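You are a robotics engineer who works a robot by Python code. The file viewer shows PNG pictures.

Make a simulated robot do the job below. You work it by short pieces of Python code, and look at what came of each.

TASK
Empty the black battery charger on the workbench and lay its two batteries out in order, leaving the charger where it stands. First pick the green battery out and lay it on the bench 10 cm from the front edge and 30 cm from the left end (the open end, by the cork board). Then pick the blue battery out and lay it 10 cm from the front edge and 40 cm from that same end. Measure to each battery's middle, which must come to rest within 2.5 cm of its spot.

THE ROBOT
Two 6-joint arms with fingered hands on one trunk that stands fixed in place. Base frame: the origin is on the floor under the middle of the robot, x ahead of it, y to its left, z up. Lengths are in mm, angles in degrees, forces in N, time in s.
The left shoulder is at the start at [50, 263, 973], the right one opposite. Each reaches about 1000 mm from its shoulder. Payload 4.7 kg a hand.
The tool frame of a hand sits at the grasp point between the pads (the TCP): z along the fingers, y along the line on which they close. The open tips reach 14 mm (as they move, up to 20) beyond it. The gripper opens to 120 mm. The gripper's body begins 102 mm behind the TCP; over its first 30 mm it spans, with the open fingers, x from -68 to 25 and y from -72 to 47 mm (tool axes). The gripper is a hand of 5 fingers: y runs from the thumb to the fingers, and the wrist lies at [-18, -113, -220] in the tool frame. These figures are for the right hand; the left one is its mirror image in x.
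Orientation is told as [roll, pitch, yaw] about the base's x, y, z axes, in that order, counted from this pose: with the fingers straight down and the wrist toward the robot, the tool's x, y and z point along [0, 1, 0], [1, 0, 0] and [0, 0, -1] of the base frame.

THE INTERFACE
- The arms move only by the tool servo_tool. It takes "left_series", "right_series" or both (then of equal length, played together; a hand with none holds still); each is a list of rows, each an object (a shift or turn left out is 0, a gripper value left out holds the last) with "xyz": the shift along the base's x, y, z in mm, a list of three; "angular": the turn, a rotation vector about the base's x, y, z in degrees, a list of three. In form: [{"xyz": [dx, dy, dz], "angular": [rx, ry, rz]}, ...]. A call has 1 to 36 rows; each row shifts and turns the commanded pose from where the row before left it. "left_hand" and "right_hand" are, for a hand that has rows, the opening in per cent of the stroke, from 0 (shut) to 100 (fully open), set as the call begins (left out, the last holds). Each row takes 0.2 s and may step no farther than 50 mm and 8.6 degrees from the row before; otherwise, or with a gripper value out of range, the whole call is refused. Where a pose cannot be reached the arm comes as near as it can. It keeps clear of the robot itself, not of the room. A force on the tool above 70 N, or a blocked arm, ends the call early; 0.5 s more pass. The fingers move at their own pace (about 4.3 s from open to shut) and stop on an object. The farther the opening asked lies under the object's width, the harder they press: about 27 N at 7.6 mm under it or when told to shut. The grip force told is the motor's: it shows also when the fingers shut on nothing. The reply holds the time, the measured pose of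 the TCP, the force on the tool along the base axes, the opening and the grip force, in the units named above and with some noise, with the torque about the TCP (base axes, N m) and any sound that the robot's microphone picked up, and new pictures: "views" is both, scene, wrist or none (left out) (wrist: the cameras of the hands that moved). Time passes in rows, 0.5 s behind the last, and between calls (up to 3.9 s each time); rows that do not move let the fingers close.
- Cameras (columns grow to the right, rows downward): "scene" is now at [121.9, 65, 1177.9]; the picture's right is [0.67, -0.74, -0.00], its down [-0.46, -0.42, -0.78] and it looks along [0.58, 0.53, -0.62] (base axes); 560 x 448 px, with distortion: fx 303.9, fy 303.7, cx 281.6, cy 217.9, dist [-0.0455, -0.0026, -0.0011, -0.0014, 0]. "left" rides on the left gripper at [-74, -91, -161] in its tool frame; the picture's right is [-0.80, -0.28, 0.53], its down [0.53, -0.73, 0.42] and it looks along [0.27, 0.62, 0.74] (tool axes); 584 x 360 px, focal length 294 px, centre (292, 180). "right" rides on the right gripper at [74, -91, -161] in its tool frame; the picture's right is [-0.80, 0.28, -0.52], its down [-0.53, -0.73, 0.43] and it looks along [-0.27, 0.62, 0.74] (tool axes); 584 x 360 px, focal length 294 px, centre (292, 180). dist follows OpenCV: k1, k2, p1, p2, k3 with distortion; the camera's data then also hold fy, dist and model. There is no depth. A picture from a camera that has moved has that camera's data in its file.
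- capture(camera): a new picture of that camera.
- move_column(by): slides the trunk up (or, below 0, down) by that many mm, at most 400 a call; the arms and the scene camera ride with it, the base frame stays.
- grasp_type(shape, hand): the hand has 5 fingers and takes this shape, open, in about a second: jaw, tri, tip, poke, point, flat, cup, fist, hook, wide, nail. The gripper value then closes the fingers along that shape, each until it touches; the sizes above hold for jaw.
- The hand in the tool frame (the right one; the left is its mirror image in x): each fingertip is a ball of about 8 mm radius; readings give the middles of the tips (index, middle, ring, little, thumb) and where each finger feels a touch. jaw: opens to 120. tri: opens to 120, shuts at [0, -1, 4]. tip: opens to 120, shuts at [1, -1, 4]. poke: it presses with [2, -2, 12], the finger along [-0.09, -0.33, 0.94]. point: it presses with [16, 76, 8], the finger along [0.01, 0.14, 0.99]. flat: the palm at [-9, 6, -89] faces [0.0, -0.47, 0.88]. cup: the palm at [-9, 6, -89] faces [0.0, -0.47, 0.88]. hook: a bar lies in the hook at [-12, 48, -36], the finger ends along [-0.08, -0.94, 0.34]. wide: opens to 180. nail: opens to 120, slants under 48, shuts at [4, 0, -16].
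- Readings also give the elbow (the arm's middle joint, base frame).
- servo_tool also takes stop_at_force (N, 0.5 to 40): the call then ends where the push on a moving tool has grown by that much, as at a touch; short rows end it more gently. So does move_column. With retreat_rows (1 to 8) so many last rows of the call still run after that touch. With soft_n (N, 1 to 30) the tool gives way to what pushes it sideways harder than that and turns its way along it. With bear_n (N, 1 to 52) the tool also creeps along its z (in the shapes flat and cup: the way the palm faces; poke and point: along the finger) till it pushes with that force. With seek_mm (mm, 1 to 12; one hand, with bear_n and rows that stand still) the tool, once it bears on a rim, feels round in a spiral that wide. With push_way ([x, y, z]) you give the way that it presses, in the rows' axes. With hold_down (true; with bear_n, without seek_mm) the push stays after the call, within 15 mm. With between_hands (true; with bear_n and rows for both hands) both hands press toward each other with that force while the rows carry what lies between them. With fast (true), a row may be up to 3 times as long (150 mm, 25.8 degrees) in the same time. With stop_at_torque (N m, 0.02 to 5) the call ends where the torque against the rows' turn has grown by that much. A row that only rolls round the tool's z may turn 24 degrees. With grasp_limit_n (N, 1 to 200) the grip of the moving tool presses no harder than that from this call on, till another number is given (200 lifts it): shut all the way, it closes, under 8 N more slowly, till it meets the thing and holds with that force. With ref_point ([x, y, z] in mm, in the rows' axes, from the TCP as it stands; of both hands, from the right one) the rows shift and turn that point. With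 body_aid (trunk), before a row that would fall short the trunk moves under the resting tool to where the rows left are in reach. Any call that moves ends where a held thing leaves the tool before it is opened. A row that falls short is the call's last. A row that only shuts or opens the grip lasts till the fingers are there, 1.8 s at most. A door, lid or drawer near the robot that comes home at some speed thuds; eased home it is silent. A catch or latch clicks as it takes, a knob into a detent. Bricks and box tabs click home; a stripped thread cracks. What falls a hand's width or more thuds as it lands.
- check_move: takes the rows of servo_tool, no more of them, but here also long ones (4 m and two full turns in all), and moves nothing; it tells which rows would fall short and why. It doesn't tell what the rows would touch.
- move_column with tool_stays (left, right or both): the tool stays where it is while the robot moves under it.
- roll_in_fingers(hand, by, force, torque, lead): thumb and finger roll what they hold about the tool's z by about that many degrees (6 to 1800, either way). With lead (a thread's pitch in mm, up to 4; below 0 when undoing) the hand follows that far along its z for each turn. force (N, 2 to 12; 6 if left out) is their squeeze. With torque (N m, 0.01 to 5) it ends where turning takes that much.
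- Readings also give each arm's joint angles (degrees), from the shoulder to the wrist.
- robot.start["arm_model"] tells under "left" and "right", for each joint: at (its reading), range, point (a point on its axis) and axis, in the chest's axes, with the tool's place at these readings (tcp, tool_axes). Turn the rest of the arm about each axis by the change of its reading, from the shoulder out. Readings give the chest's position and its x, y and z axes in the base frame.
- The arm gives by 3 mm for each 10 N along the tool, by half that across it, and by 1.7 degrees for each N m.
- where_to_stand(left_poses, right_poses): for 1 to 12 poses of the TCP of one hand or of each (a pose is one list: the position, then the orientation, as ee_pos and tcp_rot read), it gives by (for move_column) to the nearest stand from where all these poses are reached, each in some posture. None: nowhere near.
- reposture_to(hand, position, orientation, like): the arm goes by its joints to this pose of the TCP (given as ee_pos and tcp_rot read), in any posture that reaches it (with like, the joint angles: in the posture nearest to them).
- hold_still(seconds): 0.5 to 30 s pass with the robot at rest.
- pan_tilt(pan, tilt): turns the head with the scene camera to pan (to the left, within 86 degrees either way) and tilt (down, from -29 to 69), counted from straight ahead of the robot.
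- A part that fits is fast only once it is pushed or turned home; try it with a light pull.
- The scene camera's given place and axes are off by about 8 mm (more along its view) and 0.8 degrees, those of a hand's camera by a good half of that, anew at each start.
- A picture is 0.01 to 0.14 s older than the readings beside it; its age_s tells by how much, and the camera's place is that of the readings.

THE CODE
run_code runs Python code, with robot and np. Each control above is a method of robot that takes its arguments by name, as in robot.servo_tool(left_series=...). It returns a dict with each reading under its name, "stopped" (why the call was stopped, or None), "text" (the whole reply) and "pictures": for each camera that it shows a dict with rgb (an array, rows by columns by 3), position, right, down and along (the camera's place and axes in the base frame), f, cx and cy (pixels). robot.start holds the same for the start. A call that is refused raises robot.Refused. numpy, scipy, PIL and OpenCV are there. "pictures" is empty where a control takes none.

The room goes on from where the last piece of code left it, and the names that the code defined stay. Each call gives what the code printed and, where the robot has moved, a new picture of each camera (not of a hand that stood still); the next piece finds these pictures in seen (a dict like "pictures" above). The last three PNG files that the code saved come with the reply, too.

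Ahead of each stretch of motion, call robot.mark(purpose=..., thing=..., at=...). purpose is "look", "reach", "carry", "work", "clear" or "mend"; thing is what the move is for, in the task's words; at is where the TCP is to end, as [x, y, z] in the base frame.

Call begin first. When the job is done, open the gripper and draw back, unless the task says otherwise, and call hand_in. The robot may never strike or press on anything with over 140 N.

Request:
begin()

```text
The code runs in /workdir/runs/start0.
time_s: 0.0
left_ee_pos: [208.9, 329.4, 485.1]
left_tcp_rot: [-42.9, -16.4, 53.4]
left_ft_force: [0.5, -0.6, 0.2]
left_wrist_torque: [0.0, -0.01, -0.01]
left_opening: 120.0
left_gripper_force: 0.0
left_shape: jaw
left_fingertips: [[-7.2, 68.0, 4.1], [12.9, 67.4, 5.4], [33.0, 68.9, 0.2], [50.7, 67.3, -21.6], [-0.6, -68.9, 3.4]]
left_joint angles: [-62.5, -0.4, 0.0, 131.0, 20.6, -5.3, 33.0]
left_elbow: [-294.9, 206.8, 727.0]
right_ee_pos: [705.7, 81.6, 1198.9]
right_tcp_rot: [-0.1, 0.0, 0.1]
right_ft_force: [-0.4, -0.5, 0.5]
right_wrist_torque: [-0.02, -0.01, -0.01]
right_opening: 119.6
right_gripper_force: 0.0
right_shape: jaw
right_fingertips: [[6.4, 68.4, 4.0], [-12.8, 67.7, 4.3], [-32.7, 69.1, -0.4], [-50.4, 67.1, -22.3], [-0.2, -69.3, 3.1]]
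right_joint angles: [117.5, 2.4, 0.0, 39.7, 11.6, -115.4, 30.4]
right_elbow: [440.0, -91.0, 1171.8]
trunk travel left (down, up): [-438.0, 502.0]
chest position: [0.9, 1.0, 960.9]
chest axes: [[1.0, 0.0004, -0.0018], [-0.0004, 1.0, -0.0012], [0.0018, 0.0012, 1.0]]
head pan, tilt: [42.3, 38.2]
at 0 s; pictures: scene, right, left
```

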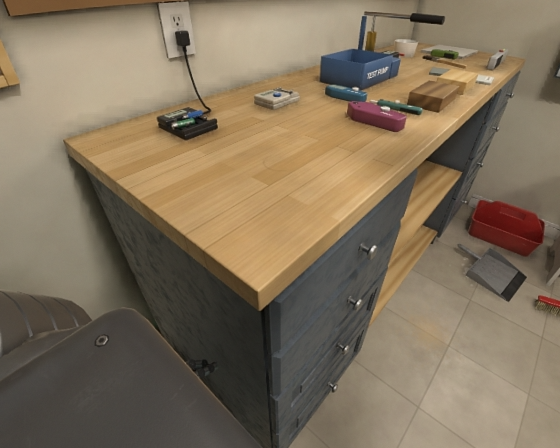

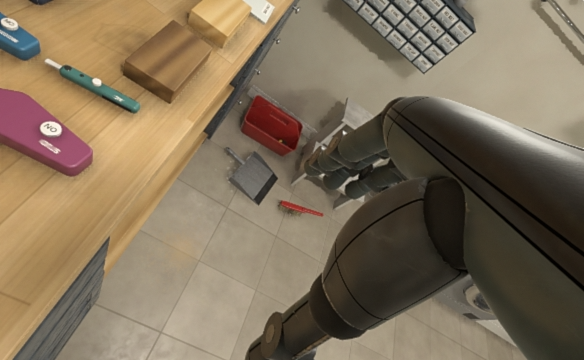

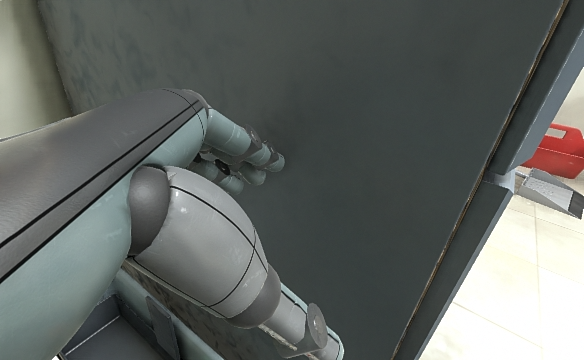

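```python
import json
from PIL import Image
s=robot.start
print(s.keys())
print(json.dumps(s['arm_model'],default=lambda o:np.array(o).tolist()))
for k,p in s['pictures'].items():
    print(k,{a:(b if a!='rgb' else b.shape) for a,b in p.items()})
im=Image.fromarray(s['pictures']['scene']['rgb'])
im.resize((1680,1344),Image.LANCZOS).save('scene.png')
im.crop((140,90,240,160)).resize((1200,840),Image.BICUBIC).save('ch.png')
```

```text
dict_keys(['stopped', 'text', 'time_s', 'left_ee_pos', 'left_tcp_rot', 'left_ft_force', 'left_wrist_torque', 'left_opening', 'left_gripper_force', 'left_shape', 'left_fingertips', 'left_joint angles', 'left_elbow', 'right_ee_pos', 'right_tcp_rot', 'right_ft_force', 'right_wrist_torque', 'right_opening', 'right_gripper_force', 'right_shape', 'right_fingertips', 'right_joint angles', 'right_elbow', 'trunk travel left (down, up)', 'chest position', 'chest axes', 'head pan, tilt', 'pictures', 'arm_model'])
{"left": {"at": [-62.5, -0.36, 0.0, 130.97, 20.61, -5.34, 33.03], "range": [[-66.0, 170.0], [-23.0, 147.0], [0.0, 0.0], [2.0, 144.0], [-164.0, 164.0], [-115.0, 115.0], [-172.0, 172.0]], "point": [[68.3, 190.1, 0.7], [48.4, 262.1, 12.2], [-59.8, 242.0, -53.3], [-297.2, 203.5, -233.6], [-213.8, 236.7, -295.7], [-13.4, 303.6, -363.1], [34.9, 318.7, -384.5]], "axis": [[0.0005, -0.955, -0.2966], [0.4633, 0.2631, -0.8462], [0.0, 0.0, 0.0], [0.2677, -0.9518, -0.1494], [-0.9037, -0.3019, 0.3037], [0.3683, -0.9098, 0.1915], [-0.8794, -0.274, 0.3893]], "slides": [false, false, false, false, false, false, false], "tcp": [207.6, 328.2, -473.8], "tool_axes": [[-0.4732, 0.5929, -0.6516], [0.571, 0.7697, 0.2857], [0.6709, -0.2369, -0.7027]]}, "right": {"at": [117.49, 2.35, 0.0, 39.74, 11.6, -115.36, 30.38], "range": [[-66.0, 170.0], [-23.0, 147.0], [0.0, 0.0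], [2.0, 144.0], [-164.0, 164.0], [-115.0, 115.0], [-172.0, 172.0]], "point": [[68.3, -192.4, 0.2], [88.0, -258.3, 31.4], [197.8, -210.2, 76.5], [438.9, -89.3, 209.3], [506.0, -40.4, 280.3], [586.4, 60.7, 460.5], [619.6, 60.8, 416.6]], "axis": [[-0.0005, -0.9557, 0.2944], [0.4631, -0.2612, -0.8469], [0.0, 0.0, 0.0], [0.2264, -0.889, 0.398], [0.3628, 0.4562, 0.8126], [0.4036, -0.8629, 0.3042], [0.6036, 0.0012, -0.7973]], "slides": [false, false, false, false, false, false, false], "tcp": [700.4, 78.9, 240.5], "tool_axes": [[-0.0004, 1.0, 0.0012], [1.0, 0.0004, 0.0023], [0.0023, 0.0013, -1.0]]}}
scene {'position': array([ 121.9,   65. , 1177.9]), 'right': array([ 6.739e-01, -7.388e-01, -4.000e-04]), 'down': array([-0.4585, -0.4179, -0.7843]), 'along': array([ 0.5793,  0.5288, -0.6203]), 'f': 303.9, 'cx': 281.6, 'cy': 217.9, 'fy': 303.7, 'dist': array([-0.0455, -0.0026, -0.0011, -0.0014,  0.    ]), 'model': 'radial', 'age_s': 0.043, 'rgb': (448, 560, 3)}
right {'position': array([ 613. ,  156. , 1359.9]), 'right': array([ 0.2827, -0.8023,  0.5257]), 'down': array([-0.733 , -0.5343, -0.4212]), 'along': array([ 0.6187, -0.2662, -0.7391]), 'f': 293.8, 'cx': 292.0, 'cy': 180.0, 'age_s': 0.032, 'rgb': (360, 584, 3)}
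left {'position': array([ 84.3, 253.7, 622.5]), 'right': array([ 0.5731, -0.816 ,  0.0752]), 'down': array([-0.3888, -0.3517, -0.8516]), 'along': array([ 0.7213,  0.4588, -0.5188]), 'f': 293.8, 'cx': 292.0, 'cy': 180.0, 'age_s': 0.051, 'rgb': (360, 584, 3)}
at 0 s; pictures: scene.png, ch.png
```

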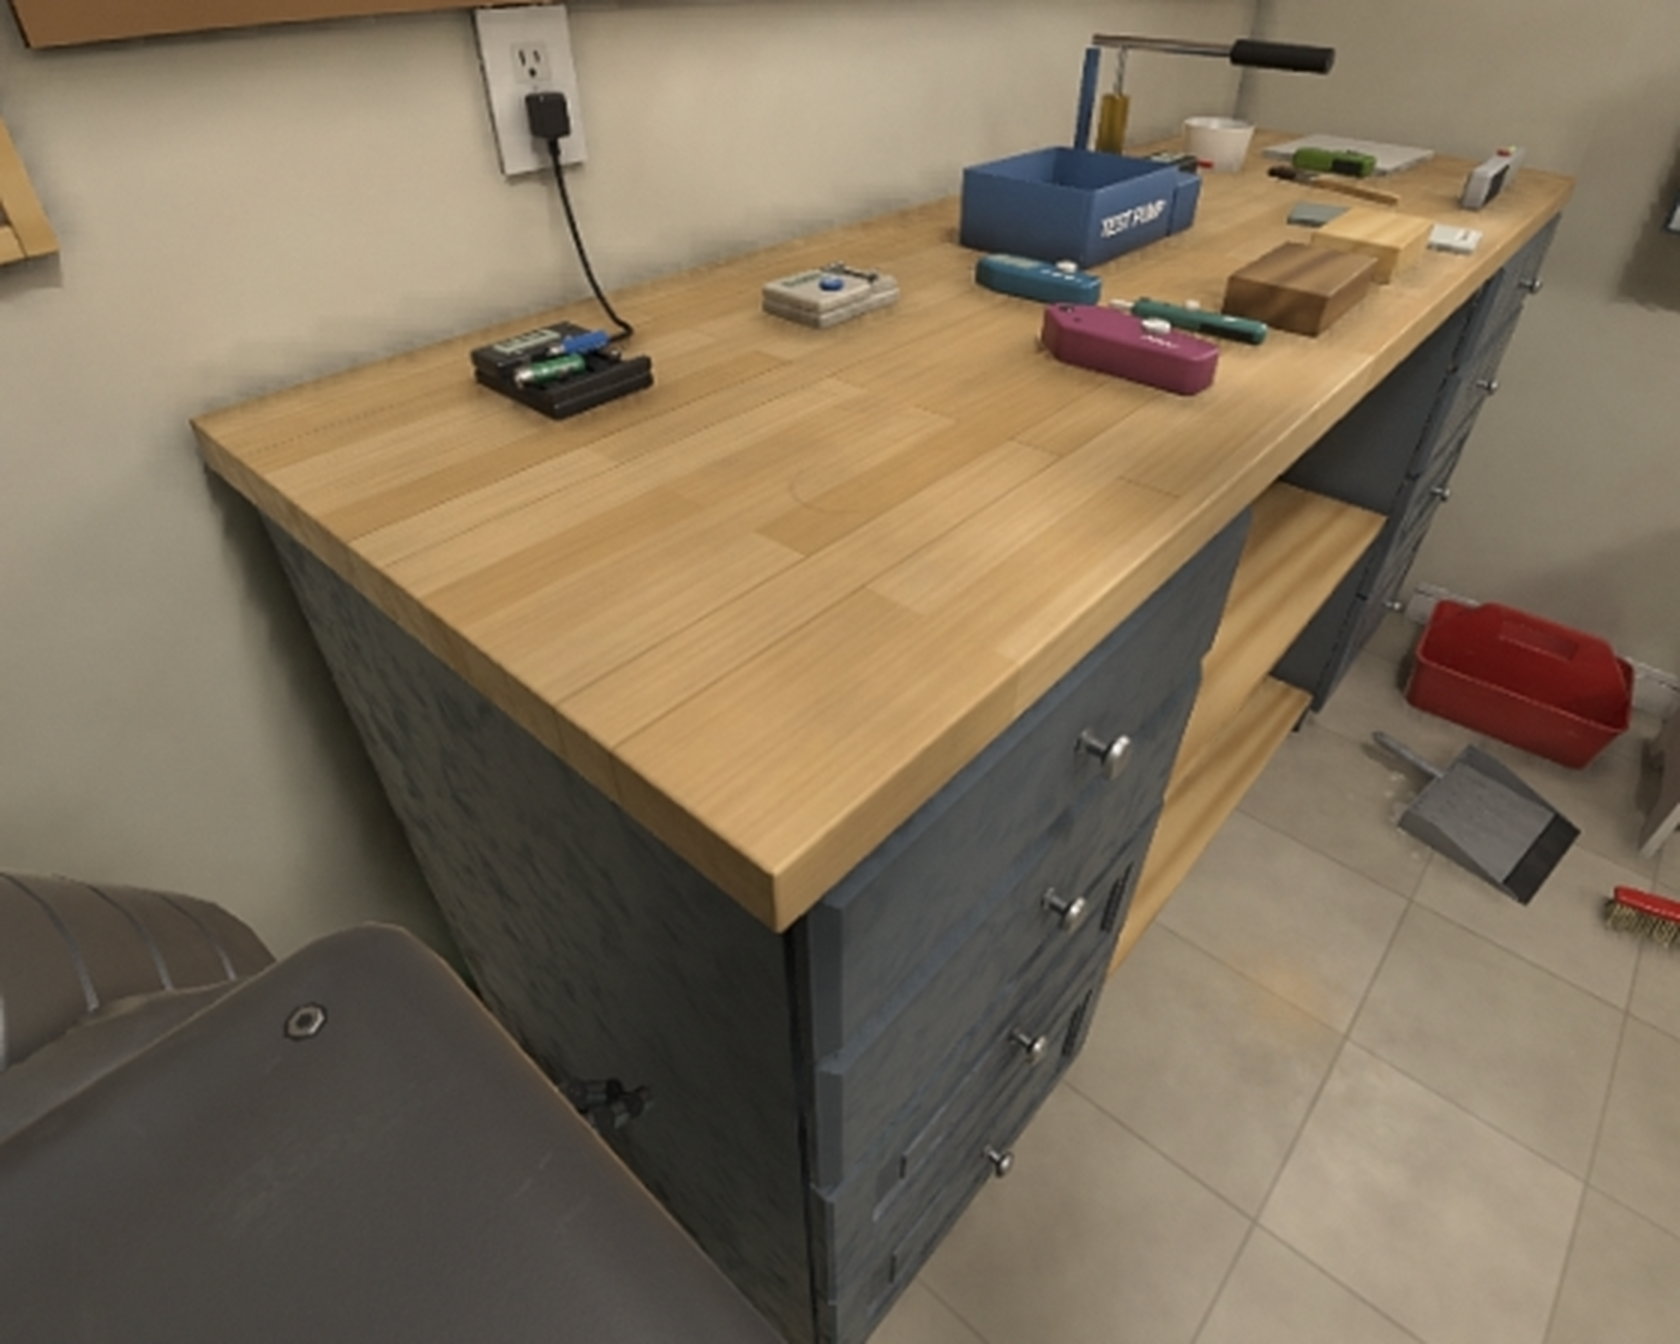

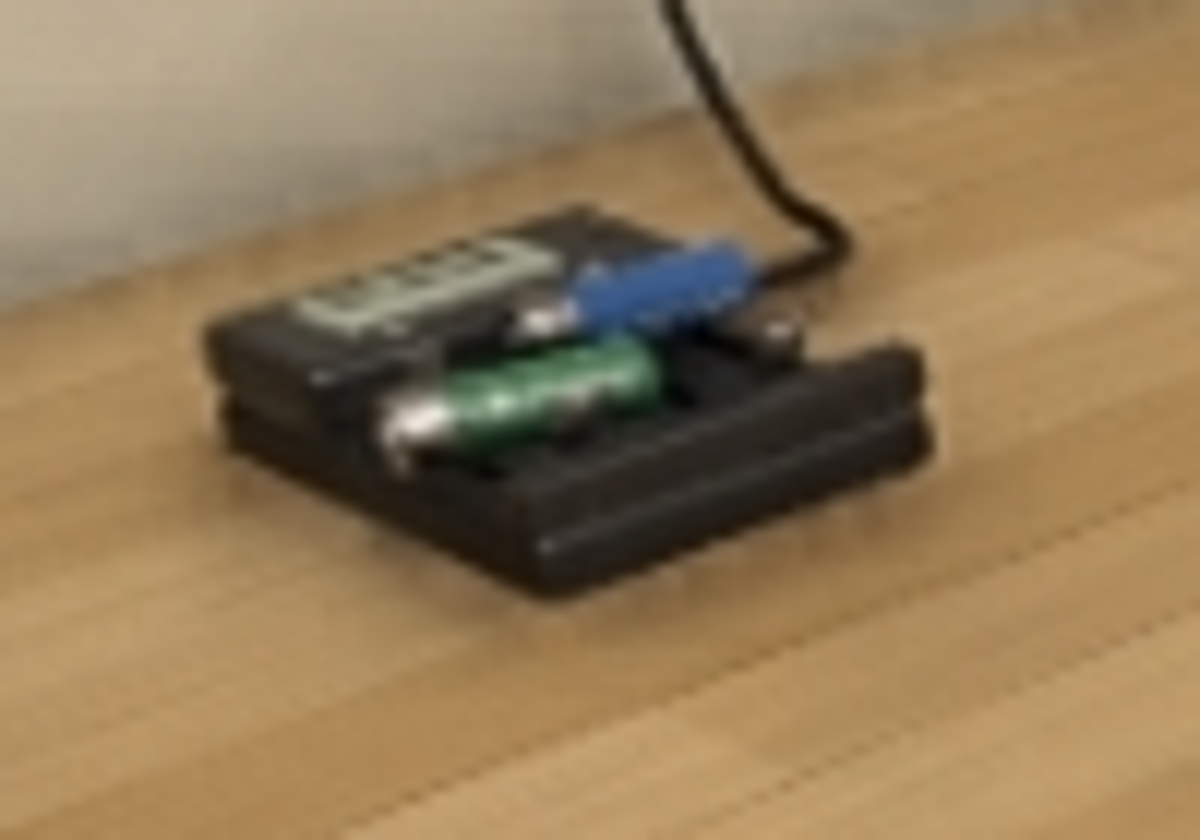

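```python
import cv2
from scipy.spatial.transform import Rotation as Rot
def ray(p,u,v):
    if 'dist' in p:
        K=np.array([[p['f'],0,p['cx']],[0,p.get('fy',p['f']),p['cy']],[0,0,1]])
        x,y=cv2.undistortPoints(np.array([[[u,v]]],float),K,np.array(p['dist'],float))[0,0]
    else:
        x,y=(u-p['cx'])/p['f'],(v-p['cy'])/p['f']
    d=x*np.array(p['right'])+y*np.array(p['down'])+np.array(p['along'])
    return np.array(p['position'],float),d/np.linalg.norm(d)
def onz(p,u,v,z):
    o,d=ray(p,u,v); return o+d*(z-o[2])/d[2]
def proj(p,X):
    X=np.atleast_2d(np.array(X,float))-p['position']
    c=np.stack([X@p['right'],X@p['down'],X@p['along']],1)
    K=np.array([[p['f'],0,p['cx']],[0,p.get('fy',p['f']),p['cy']],[0,0,1]])
    return cv2.projectPoints(c,np.zeros(3),np.zeros(3),K,np.array(p.get('dist',np.zeros(5)),float))[0][:,0]
def tri(obs):
    A=np.zeros((3,3));b=np.zeros(3);rs=[]
    for p,u,v in obs:
        o,d=ray(p,u,v);M=np.eye(3)-np.outer(d,d);A+=M;b+=M@o;rs.append((o,M))
    X=np.linalg.solve(A,b)
    return X,[round(float(np.linalg.norm(M@(X-o))),1) for o,M in rs]
def avg(cam,n=8):
    ps=[robot.capture(camera=cam)['pictures'][cam] for _ in range(n)]
    p=dict(ps[-1]); p['rgb']=np.mean([q['rgb'].astype(float) for q in ps],0).clip(0,255).astype(np.uint8)
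    for k in('position','right','down','along'): p[k]=np.mean([q[k] for q in ps],0)
    return p
from PIL import ImageDraw
def crop(p,box,name,sc=8,gamma=1.0,pts=None,grid=10):
    a=(255*(p['rgb']/255.)**gamma).astype(np.uint8)
    im=Image.fromarray(a).crop(box); im=im.resize((im.width*sc,im.height*sc),Image.BICUBIC)
    d=ImageDraw.Draw(im)
    for u in range(-(-box[0]//grid)*grid,box[2],grid):
        x=(u-box[0]+.5)*sc; d.line([x,0,x,8],fill='yellow'); d.text((x+2,8),str(u),fill='yellow')
    for v in range(-(-box[1]//grid)*grid,box[3],grid):
        y=(v-box[1]+.5)*sc; d.line([0,y,8,y],fill='yellow'); d.text((10,y-5),str(v),fill='yellow')
    if pts is not None:
        for u,v in pts:
            x=(u-box[0]+.5)*sc;y=(v-box[1]+.5)*sc; d.ellipse([x-3,y-3,x+3,y+3],outline='red')
    im.save(name)
S0=avg('scene');R0=avg('right')
print(S0['position'],R0['position'])
crop(S0,(310,50,530,150),'a.png',6)
crop(R0,(0,0,300,200),'b.png',4)
for a,b in [((385.3,108.2),(51,128)),((397.3,101.2),(97,82)),((355,88.3),(9,23))]:
    print(tri([(S0,*a),(R0,*b)]))
```

```text
[ 121.9   65.  1177.9] [ 613.   156.  1359.9]
(array([807.81736686, 352.21091289, 942.44749507]), [10.6, 10.6])
(array([917.60641405, 369.75611154, 930.2706732 ]), [11.8, 11.8])
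(array([919.22758169, 499.55397738, 935.45127279]), [12.2, 12.2])
at 0 s; pictures: a.png, b.png
```

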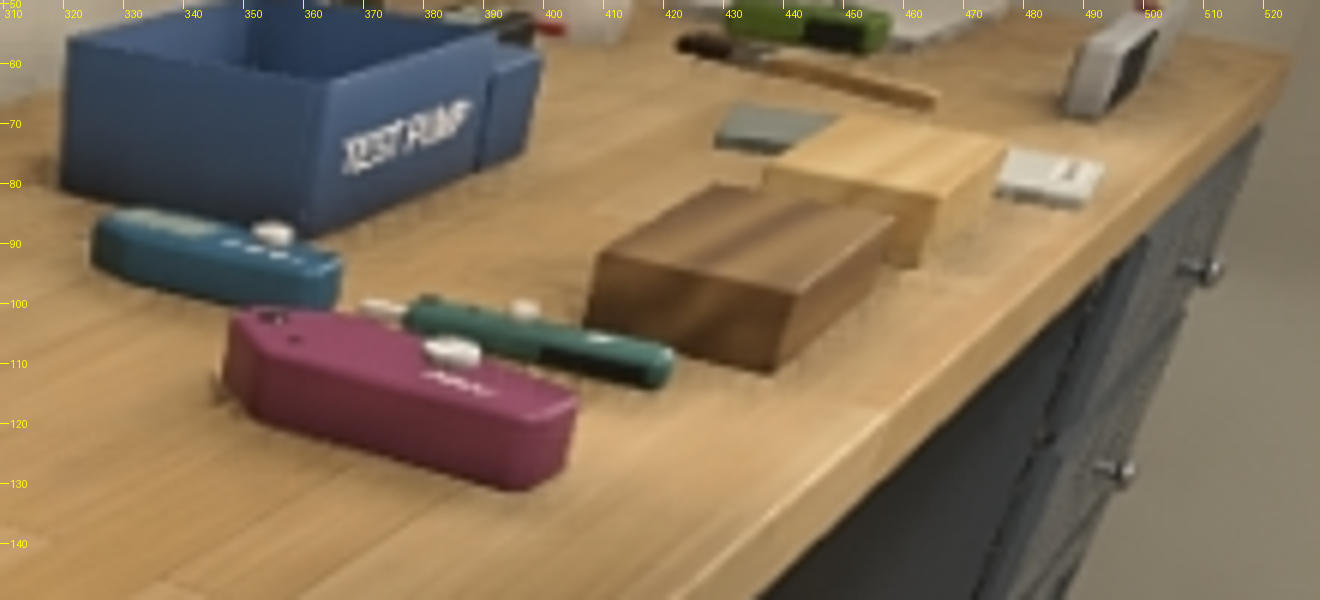

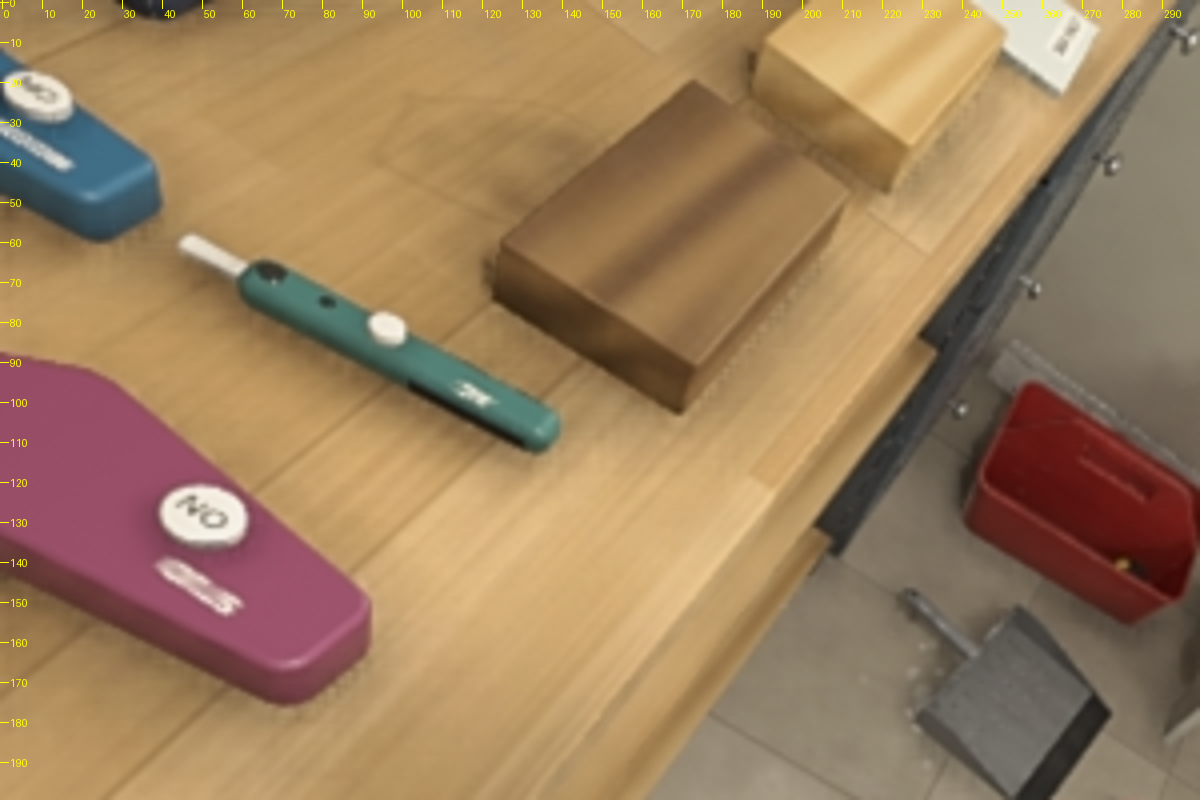

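```python
L0=avg('left')
crop(S0,(220,150,560,448),'a.png',4,0.8,grid=20)
crop(R0,(0,100,340,360),'b.png',4,0.8,grid=20)
crop(S0,(40,80,320,330),'c.png',5,0.8,grid=20)
for z in (890,900,910,920):
    print(z,[onz(S0,*q,z).round(0)[:2] for q in [(258.3,291.5),(63.5,139.5),(524,58.5),(440,130),(186,139.5),(217.5,127.5),(158,127)]])
```

```text
890 [array([270., 237.]), array([265., 890.]), array([2260.,  276.]), array([914., 257.]), array([457., 667.]), array([550., 670.]), array([453., 785.])]
900 [array([264., 231.]), array([260., 862.]), array([2186.,  268.]), array([887., 250.]), array([446., 646.]), array([535., 649.]), array([442., 760.])]
910 [array([259., 225.]), array([255., 833.]), array([2112.,  261.]), array([859., 243.]), array([434., 625.]), array([520., 628.]), array([430., 735.])]
920 [array([254., 219.]), array([250., 804.]), array([2037.,  254.]), array([832., 237.]), array([422., 604.]), array([505., 607.]), array([419., 710.])]
at 0 s; pictures: a.png, b.png, c.png
```

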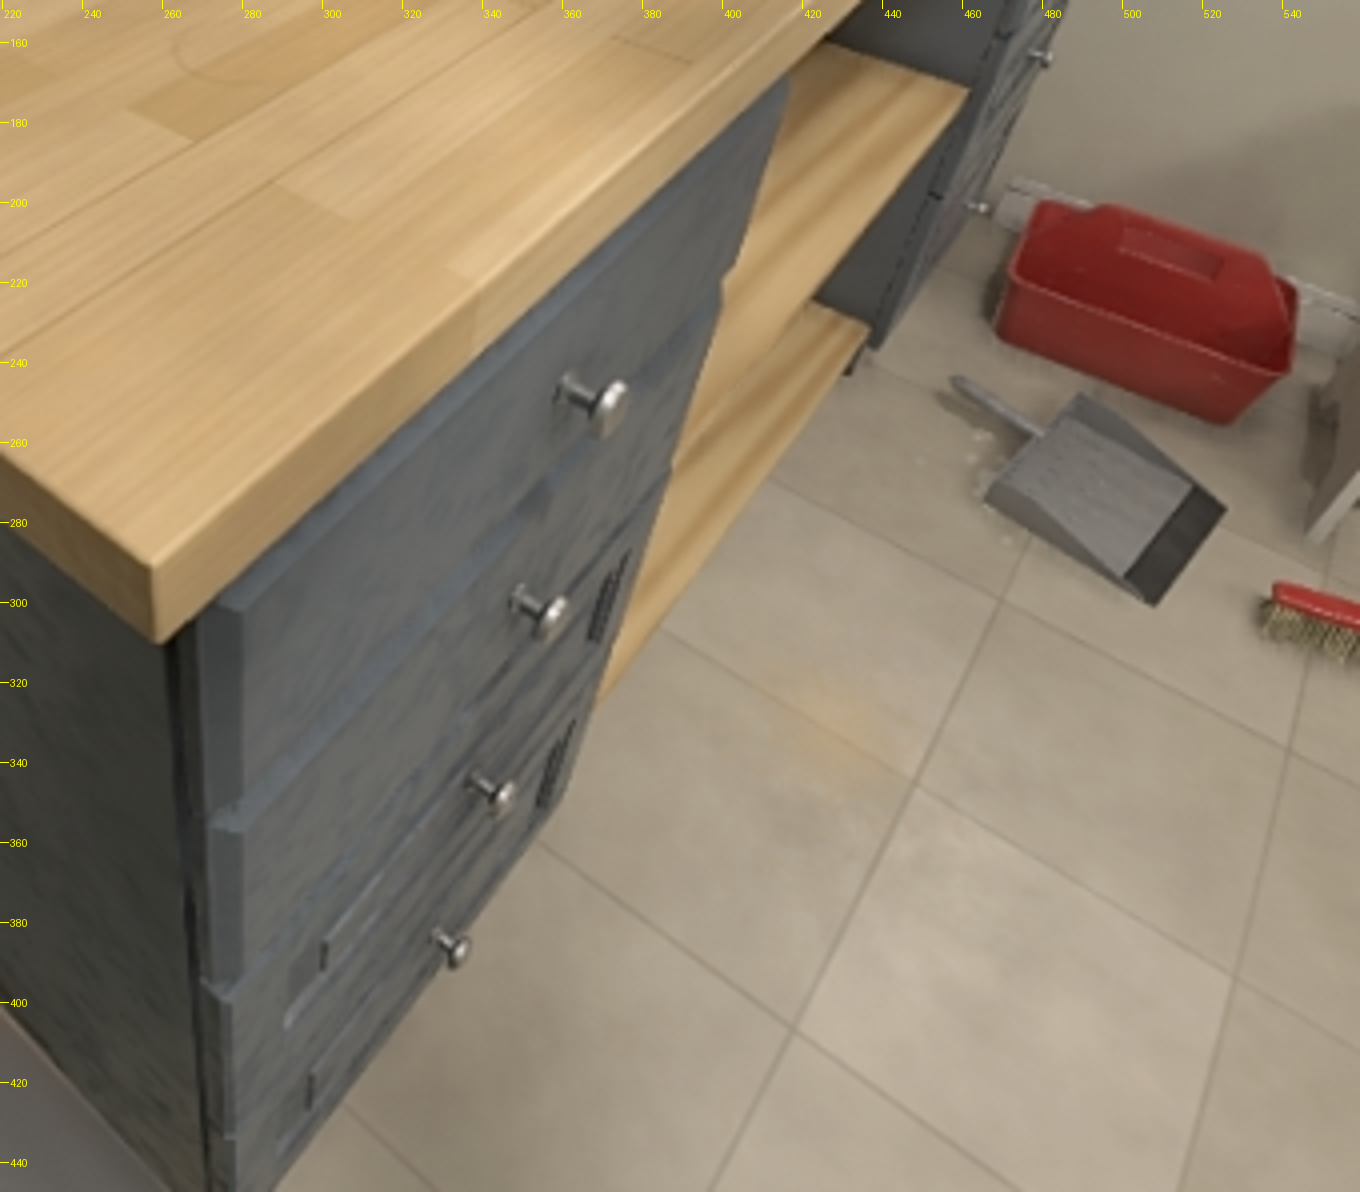

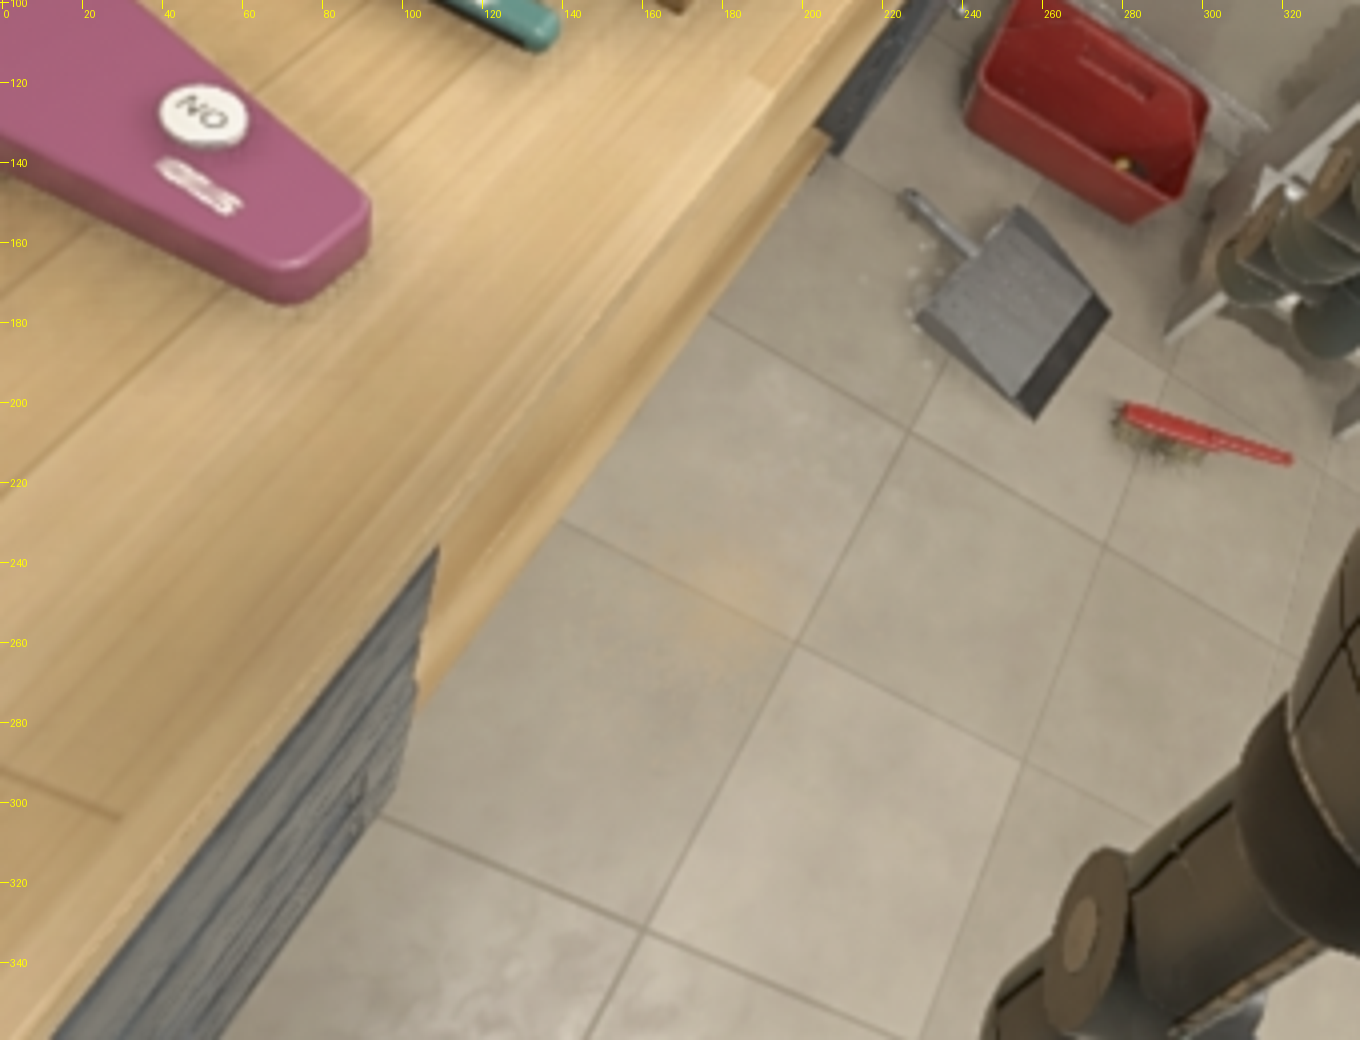

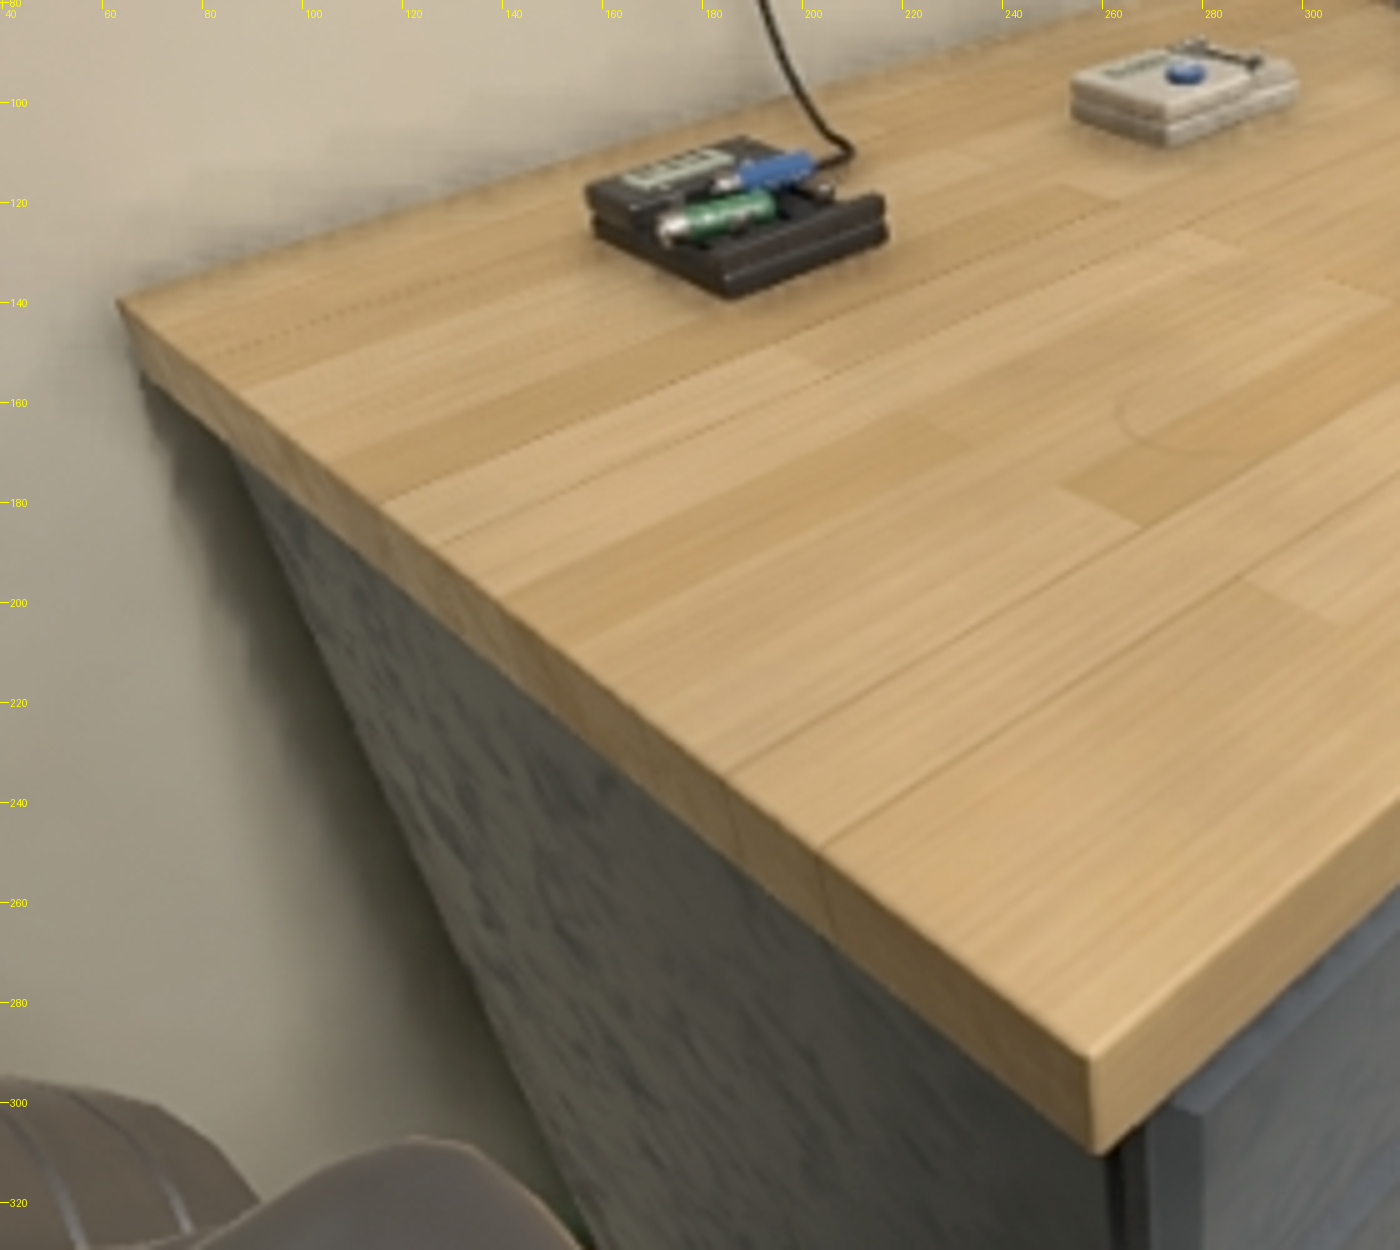

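```python
from scipy.optimize import least_squares
def cs(x,y,b,sc): return (b[0]+x/sc-.5,b[1]+y/sc-.5)
sA=lambda x,y:cs(x,y,(220,150),4); sB=lambda x,y:cs(x,y,(310,50),6); sC=lambda x,y:cs(x,y,(40,80),5)
rA=lambda x,y:cs(x,y,(0,100),4); rB=lambda x,y:cs(x,y,(0,0),4)
tiles=[((2,0),sA(1002,600),rA(909,430)),((1,0),sA(917,783),rA(798,644)),((0,0),sA(793,1032),rA(644,931)),((2,-1),sA(1290,750),rA(1105,546)),((1,-1),sA(1236,977),rA(1026,762))]
free=[(sA(1227,509),rA(1111,313)),(sA(1154,606),rA(1034,420)),(sB(598,252),rB(502,242)),(sB(795,293),rB(696,367)),(sB(895,214),rB(848,188)),(sB(716,184),rB(694,80)),(sB(938,196),rB(909,146)),(sA(968,91),rB(936,347)),(sA(868,325),rB(830,540)),(sB(452,349),rB(204,514)),(sB(524,307),rB(388,326)),(sB(273,231),rB(39,94)),(sB(1210,270),rB(1187,40)),(sB(1122,472),rB(1110,164))]
onb=[(sB(774,373),rB(681,413)),(sB(918,267),rB(889,191)),(sA(693,62),rA(122,819))]
frontS=[sC(1092,1060),sC(1400,795),sB(680,590),sB(890,412),sB(1288,55)]
leftS=[sC(117,299),sC(385,505),sC(822,852),sC(1092,1060)]
def adj(p,d):
    # d in camera axes: 3 shift, 3 rot (deg)
    q=dict(p);M=np.stack([p['right'],p['down'],p['along']],1)
    q['position']=p['position']+M@d[:3]; M=M@Rot.from_rotvec(np.radians(d[3:6])).as_matrix()
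    q['right'],q['down'],q['along']=M.T; return q
def res(x,show=False):
    S=adj(S0,x[:6]);R=adj(R0,x[6:12]);bx,by,bz,byaw,tx,ty,ts=x[12:19]
    ex=np.array([np.cos(np.radians(byaw)),np.sin(np.radians(byaw)),0]);ey=np.array([-ex[1],ex[0],0])
    r=list(x[:3]/[5,5,8])+list(x[3:6]/.6)+list(x[6:9]/[3,3,4])+list(x[9:12]/.35)
    for (i,j),a,b in tiles:
        X=np.array([tx,ty,0])+ts*(i*ex+j*ey)
        r+=list((proj(S,X)[0]-a)/.5)+list((proj(R,X)[0]-b)/.5)
    for k,(a,b) in enumerate(free+onb):
        X,_=tri([(S,*a),(R,*b)])
        if k>=len(free): X=onz(R,*b,bz)
        r+=list((proj(S,X)[0]-a)/.6)+list((proj(R,X)[0]-b)/.6)
    B=np.array([bx,by,bz])
    for L,e in((frontS,ex),(leftS,ey)):
        for a in L:
            o,d=ray(S,*a);n=np.cross(B-o,e);n/=np.linalg.norm(n);r.append(d@n*304/.6)
    return np.array(r)
x0=np.r_[np.zeros(12),260,230,905,0,onz(S0,*tiles[2][1],0)[:2],330]
f=least_squares(res,x0,loss='soft_l1');print(f.x.round(2));print(f.fun.round(1))
print(np.sqrt(np.diag(np.linalg.inv(f.jac.T@f.jac))).round(2))
dS=f.x[:6];dR=f.x[6:12];S=adj(S0,dS);bz=f.x[14]
print([onz(S,*q,bz).round(0) for q in [(63,139.3),(186,139.5),(217.5,127.5),(158,127)]])
sD=lambda x,y:cs(x,y,(140,90),12)
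for h in (20,25,30):
    print(h,[onz(S,*sD(*q),bz+h).round(0) for q in [(395,425),(655,372),(525,325),(750,272)]])
crop(S0,(150,98,225,145),'a.png',16,0.55,grid=5)
```

```text
[ 6.5600e+00  1.3400e+00 -2.9300e+00 -6.1000e-01  7.5000e-01  2.5000e-01
 -1.3300e+00 -4.8000e-01 -1.6400e+00  4.0000e-02 -5.0000e-02  7.0000e-02
  2.6387e+02  2.1575e+02  9.0519e+02  8.0000e-02  7.4080e+02 -5.1030e+01
  3.0826e+02]
[ 1.3  0.3 -0.4 -1.   1.2  0.4 -0.4 -0.2 -0.4  0.1 -0.1  0.2  0.6 -0.9
  0.7 -0.2 -0.9  0.9 -0.6  0.3  0.9 -0.4  0.5  0.2 -0.4 -0.7  0.1 -0.8
 -0.1  1.2 -0.8  0.2 -0.3 -0.1  0.2  0.1 -0.1 -0.   0.1  0.1  0.2  0.1
 -0.5 -0.3  0.2  0.  -0.3 -0.2 -0.5 -0.1  0.5  0.3 -0.1 -0.1  0.1  0.
  0.3  0.  -0.5 -0.3 -0.3 -0.1  0.2  0.1  0.6  0.1 -0.6 -0.2 -0.1 -0.1
  0.1  0.1 -0.  -0.  -0.1 -0.1 -0.  -0.  -0.  -0.  -0.3 -0.   0.2  0.1
 -0.  -0.  -0.1 -0.1 -0.4 -0.1 -0.  -0.   0.1 -0.8 -0.  -0.   0.   0.3
 -0.   0.   0.4  0.1 -1.1  0.1 -0.6  0.1  1.4 -0.2 -0.4]
[4.98 4.31 4.84 0.19 0.31 0.26 3.28 2.94 4.   0.28 0.28 0.28 4.73 4.28
 4.55 0.34 6.7  7.24 1.65]
[array([263., 815., 905.]), array([440., 608., 905.]), array([525., 608., 905.]), array([436., 714., 905.])]
20 [array([440., 653., 925.]), array([486., 638., 925.]), array([484., 677., 925.]), array([530., 668., 925.])]
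25 [array([434., 641., 930.]), array([479., 627., 930.]), array([477., 665., 930.]), array([522., 656., 930.])]
30 [array([428., 629., 935.]), array([472., 615., 935.]), array([470., 652., 935.]), array([514., 644., 935.])]
at 0 s; pictures: a.png
```

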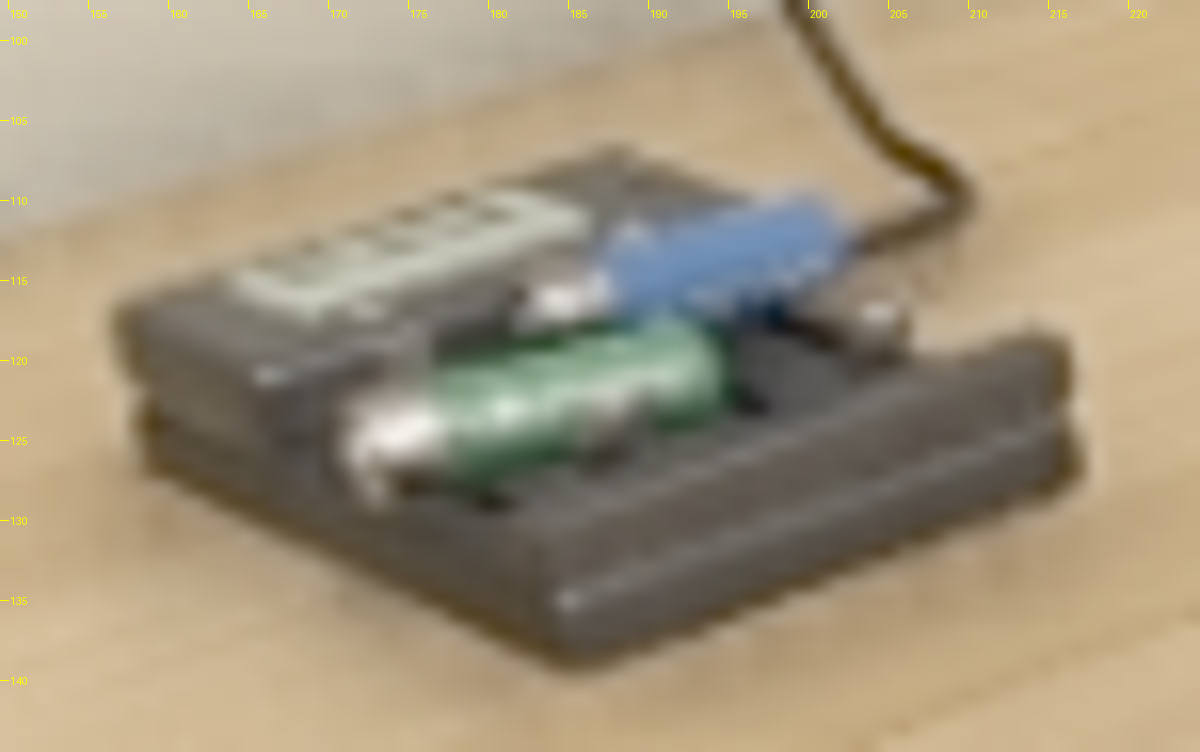

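```python
np.set_printoptions(suppress=True,linewidth=160)
AM=s['arm_model']['left']
R0t=np.array([[0,1,0],[1,0,0],[0,0,-1.]]).T
def rpy2R(r): return Rot.from_euler('xyz',r,degrees=True).as_matrix()@R0t
def R2rpy(R): return Rot.from_matrix(R@R0t.T).as_euler('xyz',degrees=True)
print(rpy2R(s['left_tcp_rot']).T.round(3))
def fk(q,cz=960.9):
    R=np.eye(3);t=np.zeros(3);pts=[]
    for i in range(7):
        p=np.array(AM['point'][i]);a=np.array(AM['axis'][i]);pts.append(R@p+t)
        Ri=Rot.from_rotvec(a*np.radians(q[i]-AM['at'][i])).as_matrix()
        t=R@(p-Ri@p)+t;R=R@Ri
    c=np.array([.9,1,cz])
    return R@np.array(AM['tcp'])+t+c,R@np.array(AM['tool_axes']).T,np.array(pts)+c
idx=[0,1,3,4,5,6];lo=np.array(AM['range'])[idx,0];hi=np.array(AM['range'])[idx,1]
def ik(P,R,q0,cz):
    def r(x):
        q=np.zeros(7);q[idx]=x;p,M,_=fk(q,cz)
        return np.r_[p-P,300*Rot.from_matrix(M@R.T).as_rotvec()]
    f=least_squares(r,np.clip(np.array(q0)[idx],lo+.01,hi-.01),bounds=(lo,hi));q=np.zeros(7);q[idx]=f.x
    return q,np.linalg.norm(f.fun)
poses=[[457,634,925,0,0,75],[500,660,925,0,0,80],[457,634,1020,0,0,80],[564,316,905,0,0,30],[664,316,905,0,0,30],[564,316,905,0,0,75],[664,316,905,0,0,75]]
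print(robot.where_to_stand(left_poses=poses)['text'])
print(robot.where_to_stand(right_poses=poses[:2])['text'])
for by in (150,250,330,400):
    print(by)
    for P in poses:
        best=min([ik(np.array(P[:3]),rpy2R(P[3:]),q0,960.9+by) for q0 in ([40,30,0,60,0,-60,0],[40,30,0,60,60,-60,60],[40,30,0,60,-60,-60,-60])],key=lambda a:a[1])
        print('  ',P,best[0].round(0),round(best[1],1),fk(best[0],960.9+by)[2][3].round(0))
crop(L0,(0,0,584,360),'a.png',2,0.7,grid=40)
```

```text
[[-0.474  0.591 -0.653]
 [ 0.572  0.77   0.282]
 [ 0.67  -0.24  -0.703]]
by: 400.0
by: None
150
   [457, 634, 925, 0, 0, 75] [  10.   86.    0.  122.   55. -110.  101.] 0.0 [ 131.  690. 1088.]
   [500, 660, 925, 0, 0, 80] [  17.   78.    0.  113.   47. -115.   93.] 9.4 [ 167.  678. 1040.]
   [457, 634, 1020, 0, 0, 80] [  19.   94.    0.  119.   66. -115.  103.] 6.0 [ 138.  688. 1158.]
   [564, 316, 905, 0, 0, 30] [  28.   39.    0.  133.   31. -115.   55.] 83.8 [293. 518. 842.]
   [664, 316, 905, 0, 0, 30] [  39.   20.    0.  113.    2. -115.   34.] 48.5 [380. 380. 830.]
   [564, 316, 905, 0, 0, 75] [  33.  -14.    0.  126.  -75. -115.   29.] 91.0 [306. 137. 774.]
   [664, 316, 905, 0, 0, 75] [  41.   -1.    0.  105.  -54. -115.   48.] 96.1 [373. 219. 804.]
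250
   [457, 634, 925, 0, 0, 75] [   4.   71.    0.  121.   38. -111.   95.] 0.0 [ 122.  670. 1078.]
   [500, 660, 925, 0, 0, 80] [  12.   65.    0.  111.   31. -114.   89.] 0.0 [ 167.  650. 1045.]
   [457, 634, 1020, 0, 0, 80] [  11.   83.    0.  122.   53. -115.  103.] 3.2 [ 139.  687. 1169.]
   [564, 316, 905, 0, 0, 30] [  22.   11.    0.  130.  -12. -115.   27.] 30.9 [264. 332. 833.]
   [664, 316, 905, 0, 0, 30] [  33.   14.    0.  112.   -7. -114.   32.] 0.0 [344. 344. 886.]
   [564, 316, 905, 0, 0, 75] [  25.   -9.    0.  120.  -60. -115.   43.] 56.1 [269. 182. 839.]
   [664, 316, 905, 0, 0, 75] [  36.    2.    0.   99.  -43. -115.   58.] 50.7 [351. 249. 883.]
330
   [457, 634, 925, 0, 0, 75] [   1.   60.    0.  118.   25. -107.   89.] 0.0 [ 108.  636. 1079.]
   [500, 660, 925, 0, 0, 80] [   8.   56.    0.  107.   21. -108.   85.] 0.0 [ 153.  620. 1064.]
   [457, 634, 1020, 0, 0, 80] [   7.   72.    0.  121.   40. -115.   99.] 2.1 [ 134.  670. 1163.]
   [564, 316, 905, 0, 0, 30] [  17.    8.    0.  125.  -12. -109.   28.] 0.0 [227. 320. 896.]
   [664, 316, 905, 0, 0, 30] [  27.   11.    0.  107.  -10. -102.   31.] 0.0 [298. 327. 931.]
   [564, 316, 905, 0, 0, 75] [  21.   -5.    0.  114.  -48. -115.   53.] 22.5 [250. 221. 904.]
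   [664, 316, 905, 0, 0, 75] [  34.    3.    0.   94.  -36. -115.   64.] 8.8 [338. 262. 952.]
400
   [457, 634, 925, 0, 0, 75] [  -1.   51.    0.  112.   15. -101.   84.] 0.0 [  95.  599. 1093.]
   [500, 660, 925, 0, 0, 80] [   6.   49.    0.  102.   13. -101.   83.] 0.0 [ 142.  589. 1089.]
   [457, 634, 1020, 0, 0, 80] [   4.   62.    0.  118.   27. -113.   93.] 0.0 [ 124.  641. 1161.]
   [564, 316, 905, 0, 0, 30] [ 10.   5.   0. 118. -14. -96.  28.] 0.0 [182. 302. 949.]
   [664, 316, 905, 0, 0, 30] [ 22.   8.   0. 101. -12. -91.  32.] 0.0 [265. 314. 981.]
   [564, 316, 905, 0, 0, 75] [  18.   -3.    0.  108.  -42. -112.   60.] 0.0 [233. 236. 965.]
   [664, 316, 905, 0, 0, 75] [  30.    2.    0.   88.  -35. -108.   69.] 0.0 [ 316.  259. 1007.]
at 0 s; pictures: scene, a.png
```

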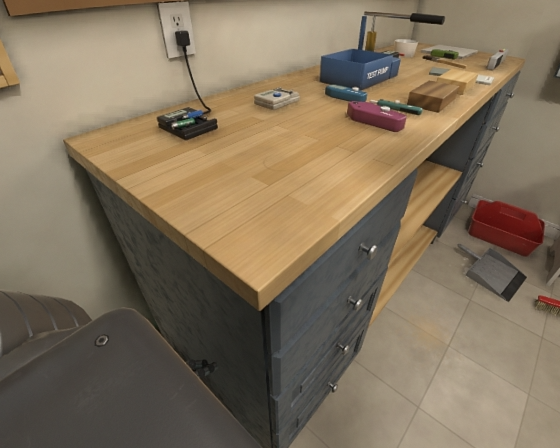

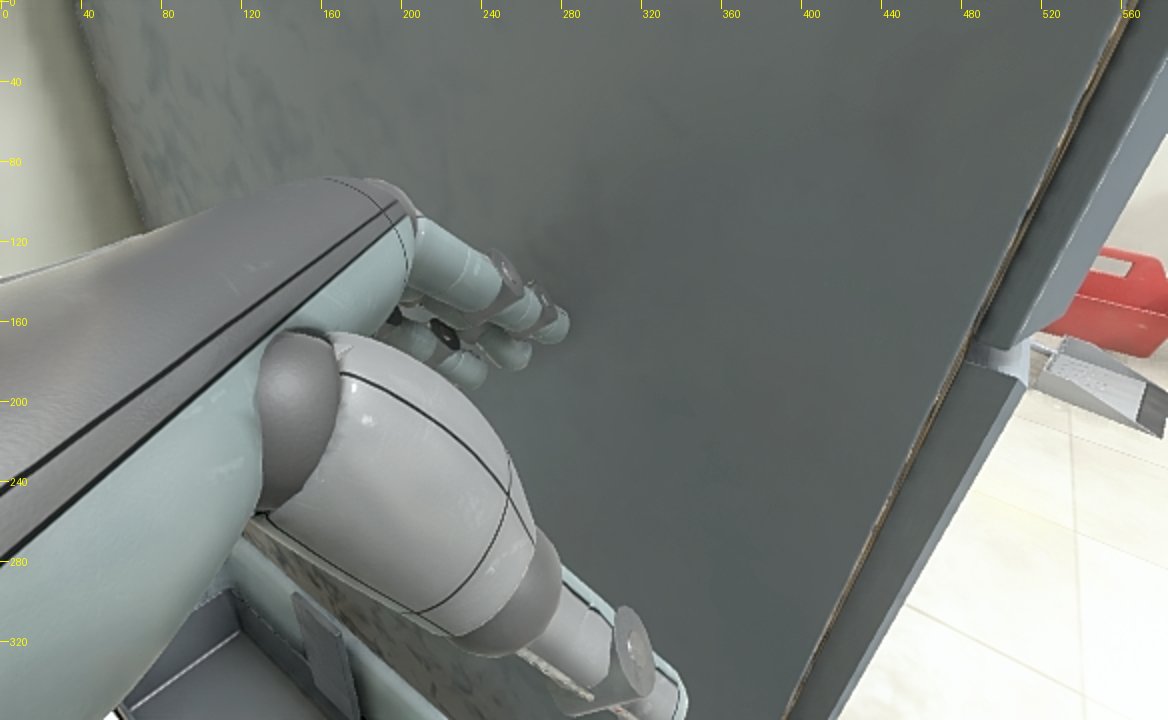

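```python
robot.mark(purpose="look",thing="the space over the workbench",at=list(s['left_ee_pos']))
r=robot.pan_tilt(pan=44,tilt=-14)
print(r['text'])
S1=avg('scene',5)
crop(S1,(0,0,560,448),'a.png',2,0.8,grid=40)
```

```text
time_s: 1.6
left_ee_pos: [208.9, 329.3, 485.3]
left_tcp_rot: [-42.8, -16.3, 53.4]
left_ft_force: [0.0, -0.1, -0.3]
left_wrist_torque: [0.01, 0.01, -0.01]
left_opening: 120.0
left_gripper_force: 0.0
left_shape: jaw
left_fingertips: [[-7.2, 68.0, 4.1], [12.9, 67.4, 5.4], [33.0, 68.9, 0.2], [50.7, 67.3, -21.6], [-0.6, -68.9, 3.4]]
left_joint angles: [-62.5, -0.3, 0.0, 131.0, 20.2, -5.5, 33.5]
left_elbow: [-296.8, 205.1, 730.0]
right_ee_pos: [705.6, 81.3, 1198.9]
right_tcp_rot: [-0.1, 0.0, 0.1]
right_ft_force: [0.5, 0.9, -1.4]
right_wrist_torque: [0.01, -0.02, 0.0]
right_opening: 119.6
right_gripper_force: 0.0
right_shape: jaw
right_fingertips: [[6.4, 68.4, 4.0], [-12.8, 67.7, 4.3], [-32.7, 69.1, -0.4], [-50.4, 67.1, -22.3], [-0.2, -69.3, 3.1]]
right_joint angles: [117.5, 2.3, 0.0, 39.6, 11.6, -115.4, 30.3]
right_elbow: [440.0, -91.0, 1171.8]
trunk travel left (down, up): [-438.0, 502.0]
chest position: [0.9, 1.0, 960.9]
chest axes: [[1.0, 0.0, -0.0018], [0.0, 1.0, -0.0012], [0.0018, 0.0012, 1.0]]
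head pan, tilt: [43.9, -14.0]
at 2 s; pictures: scene, a.png
```

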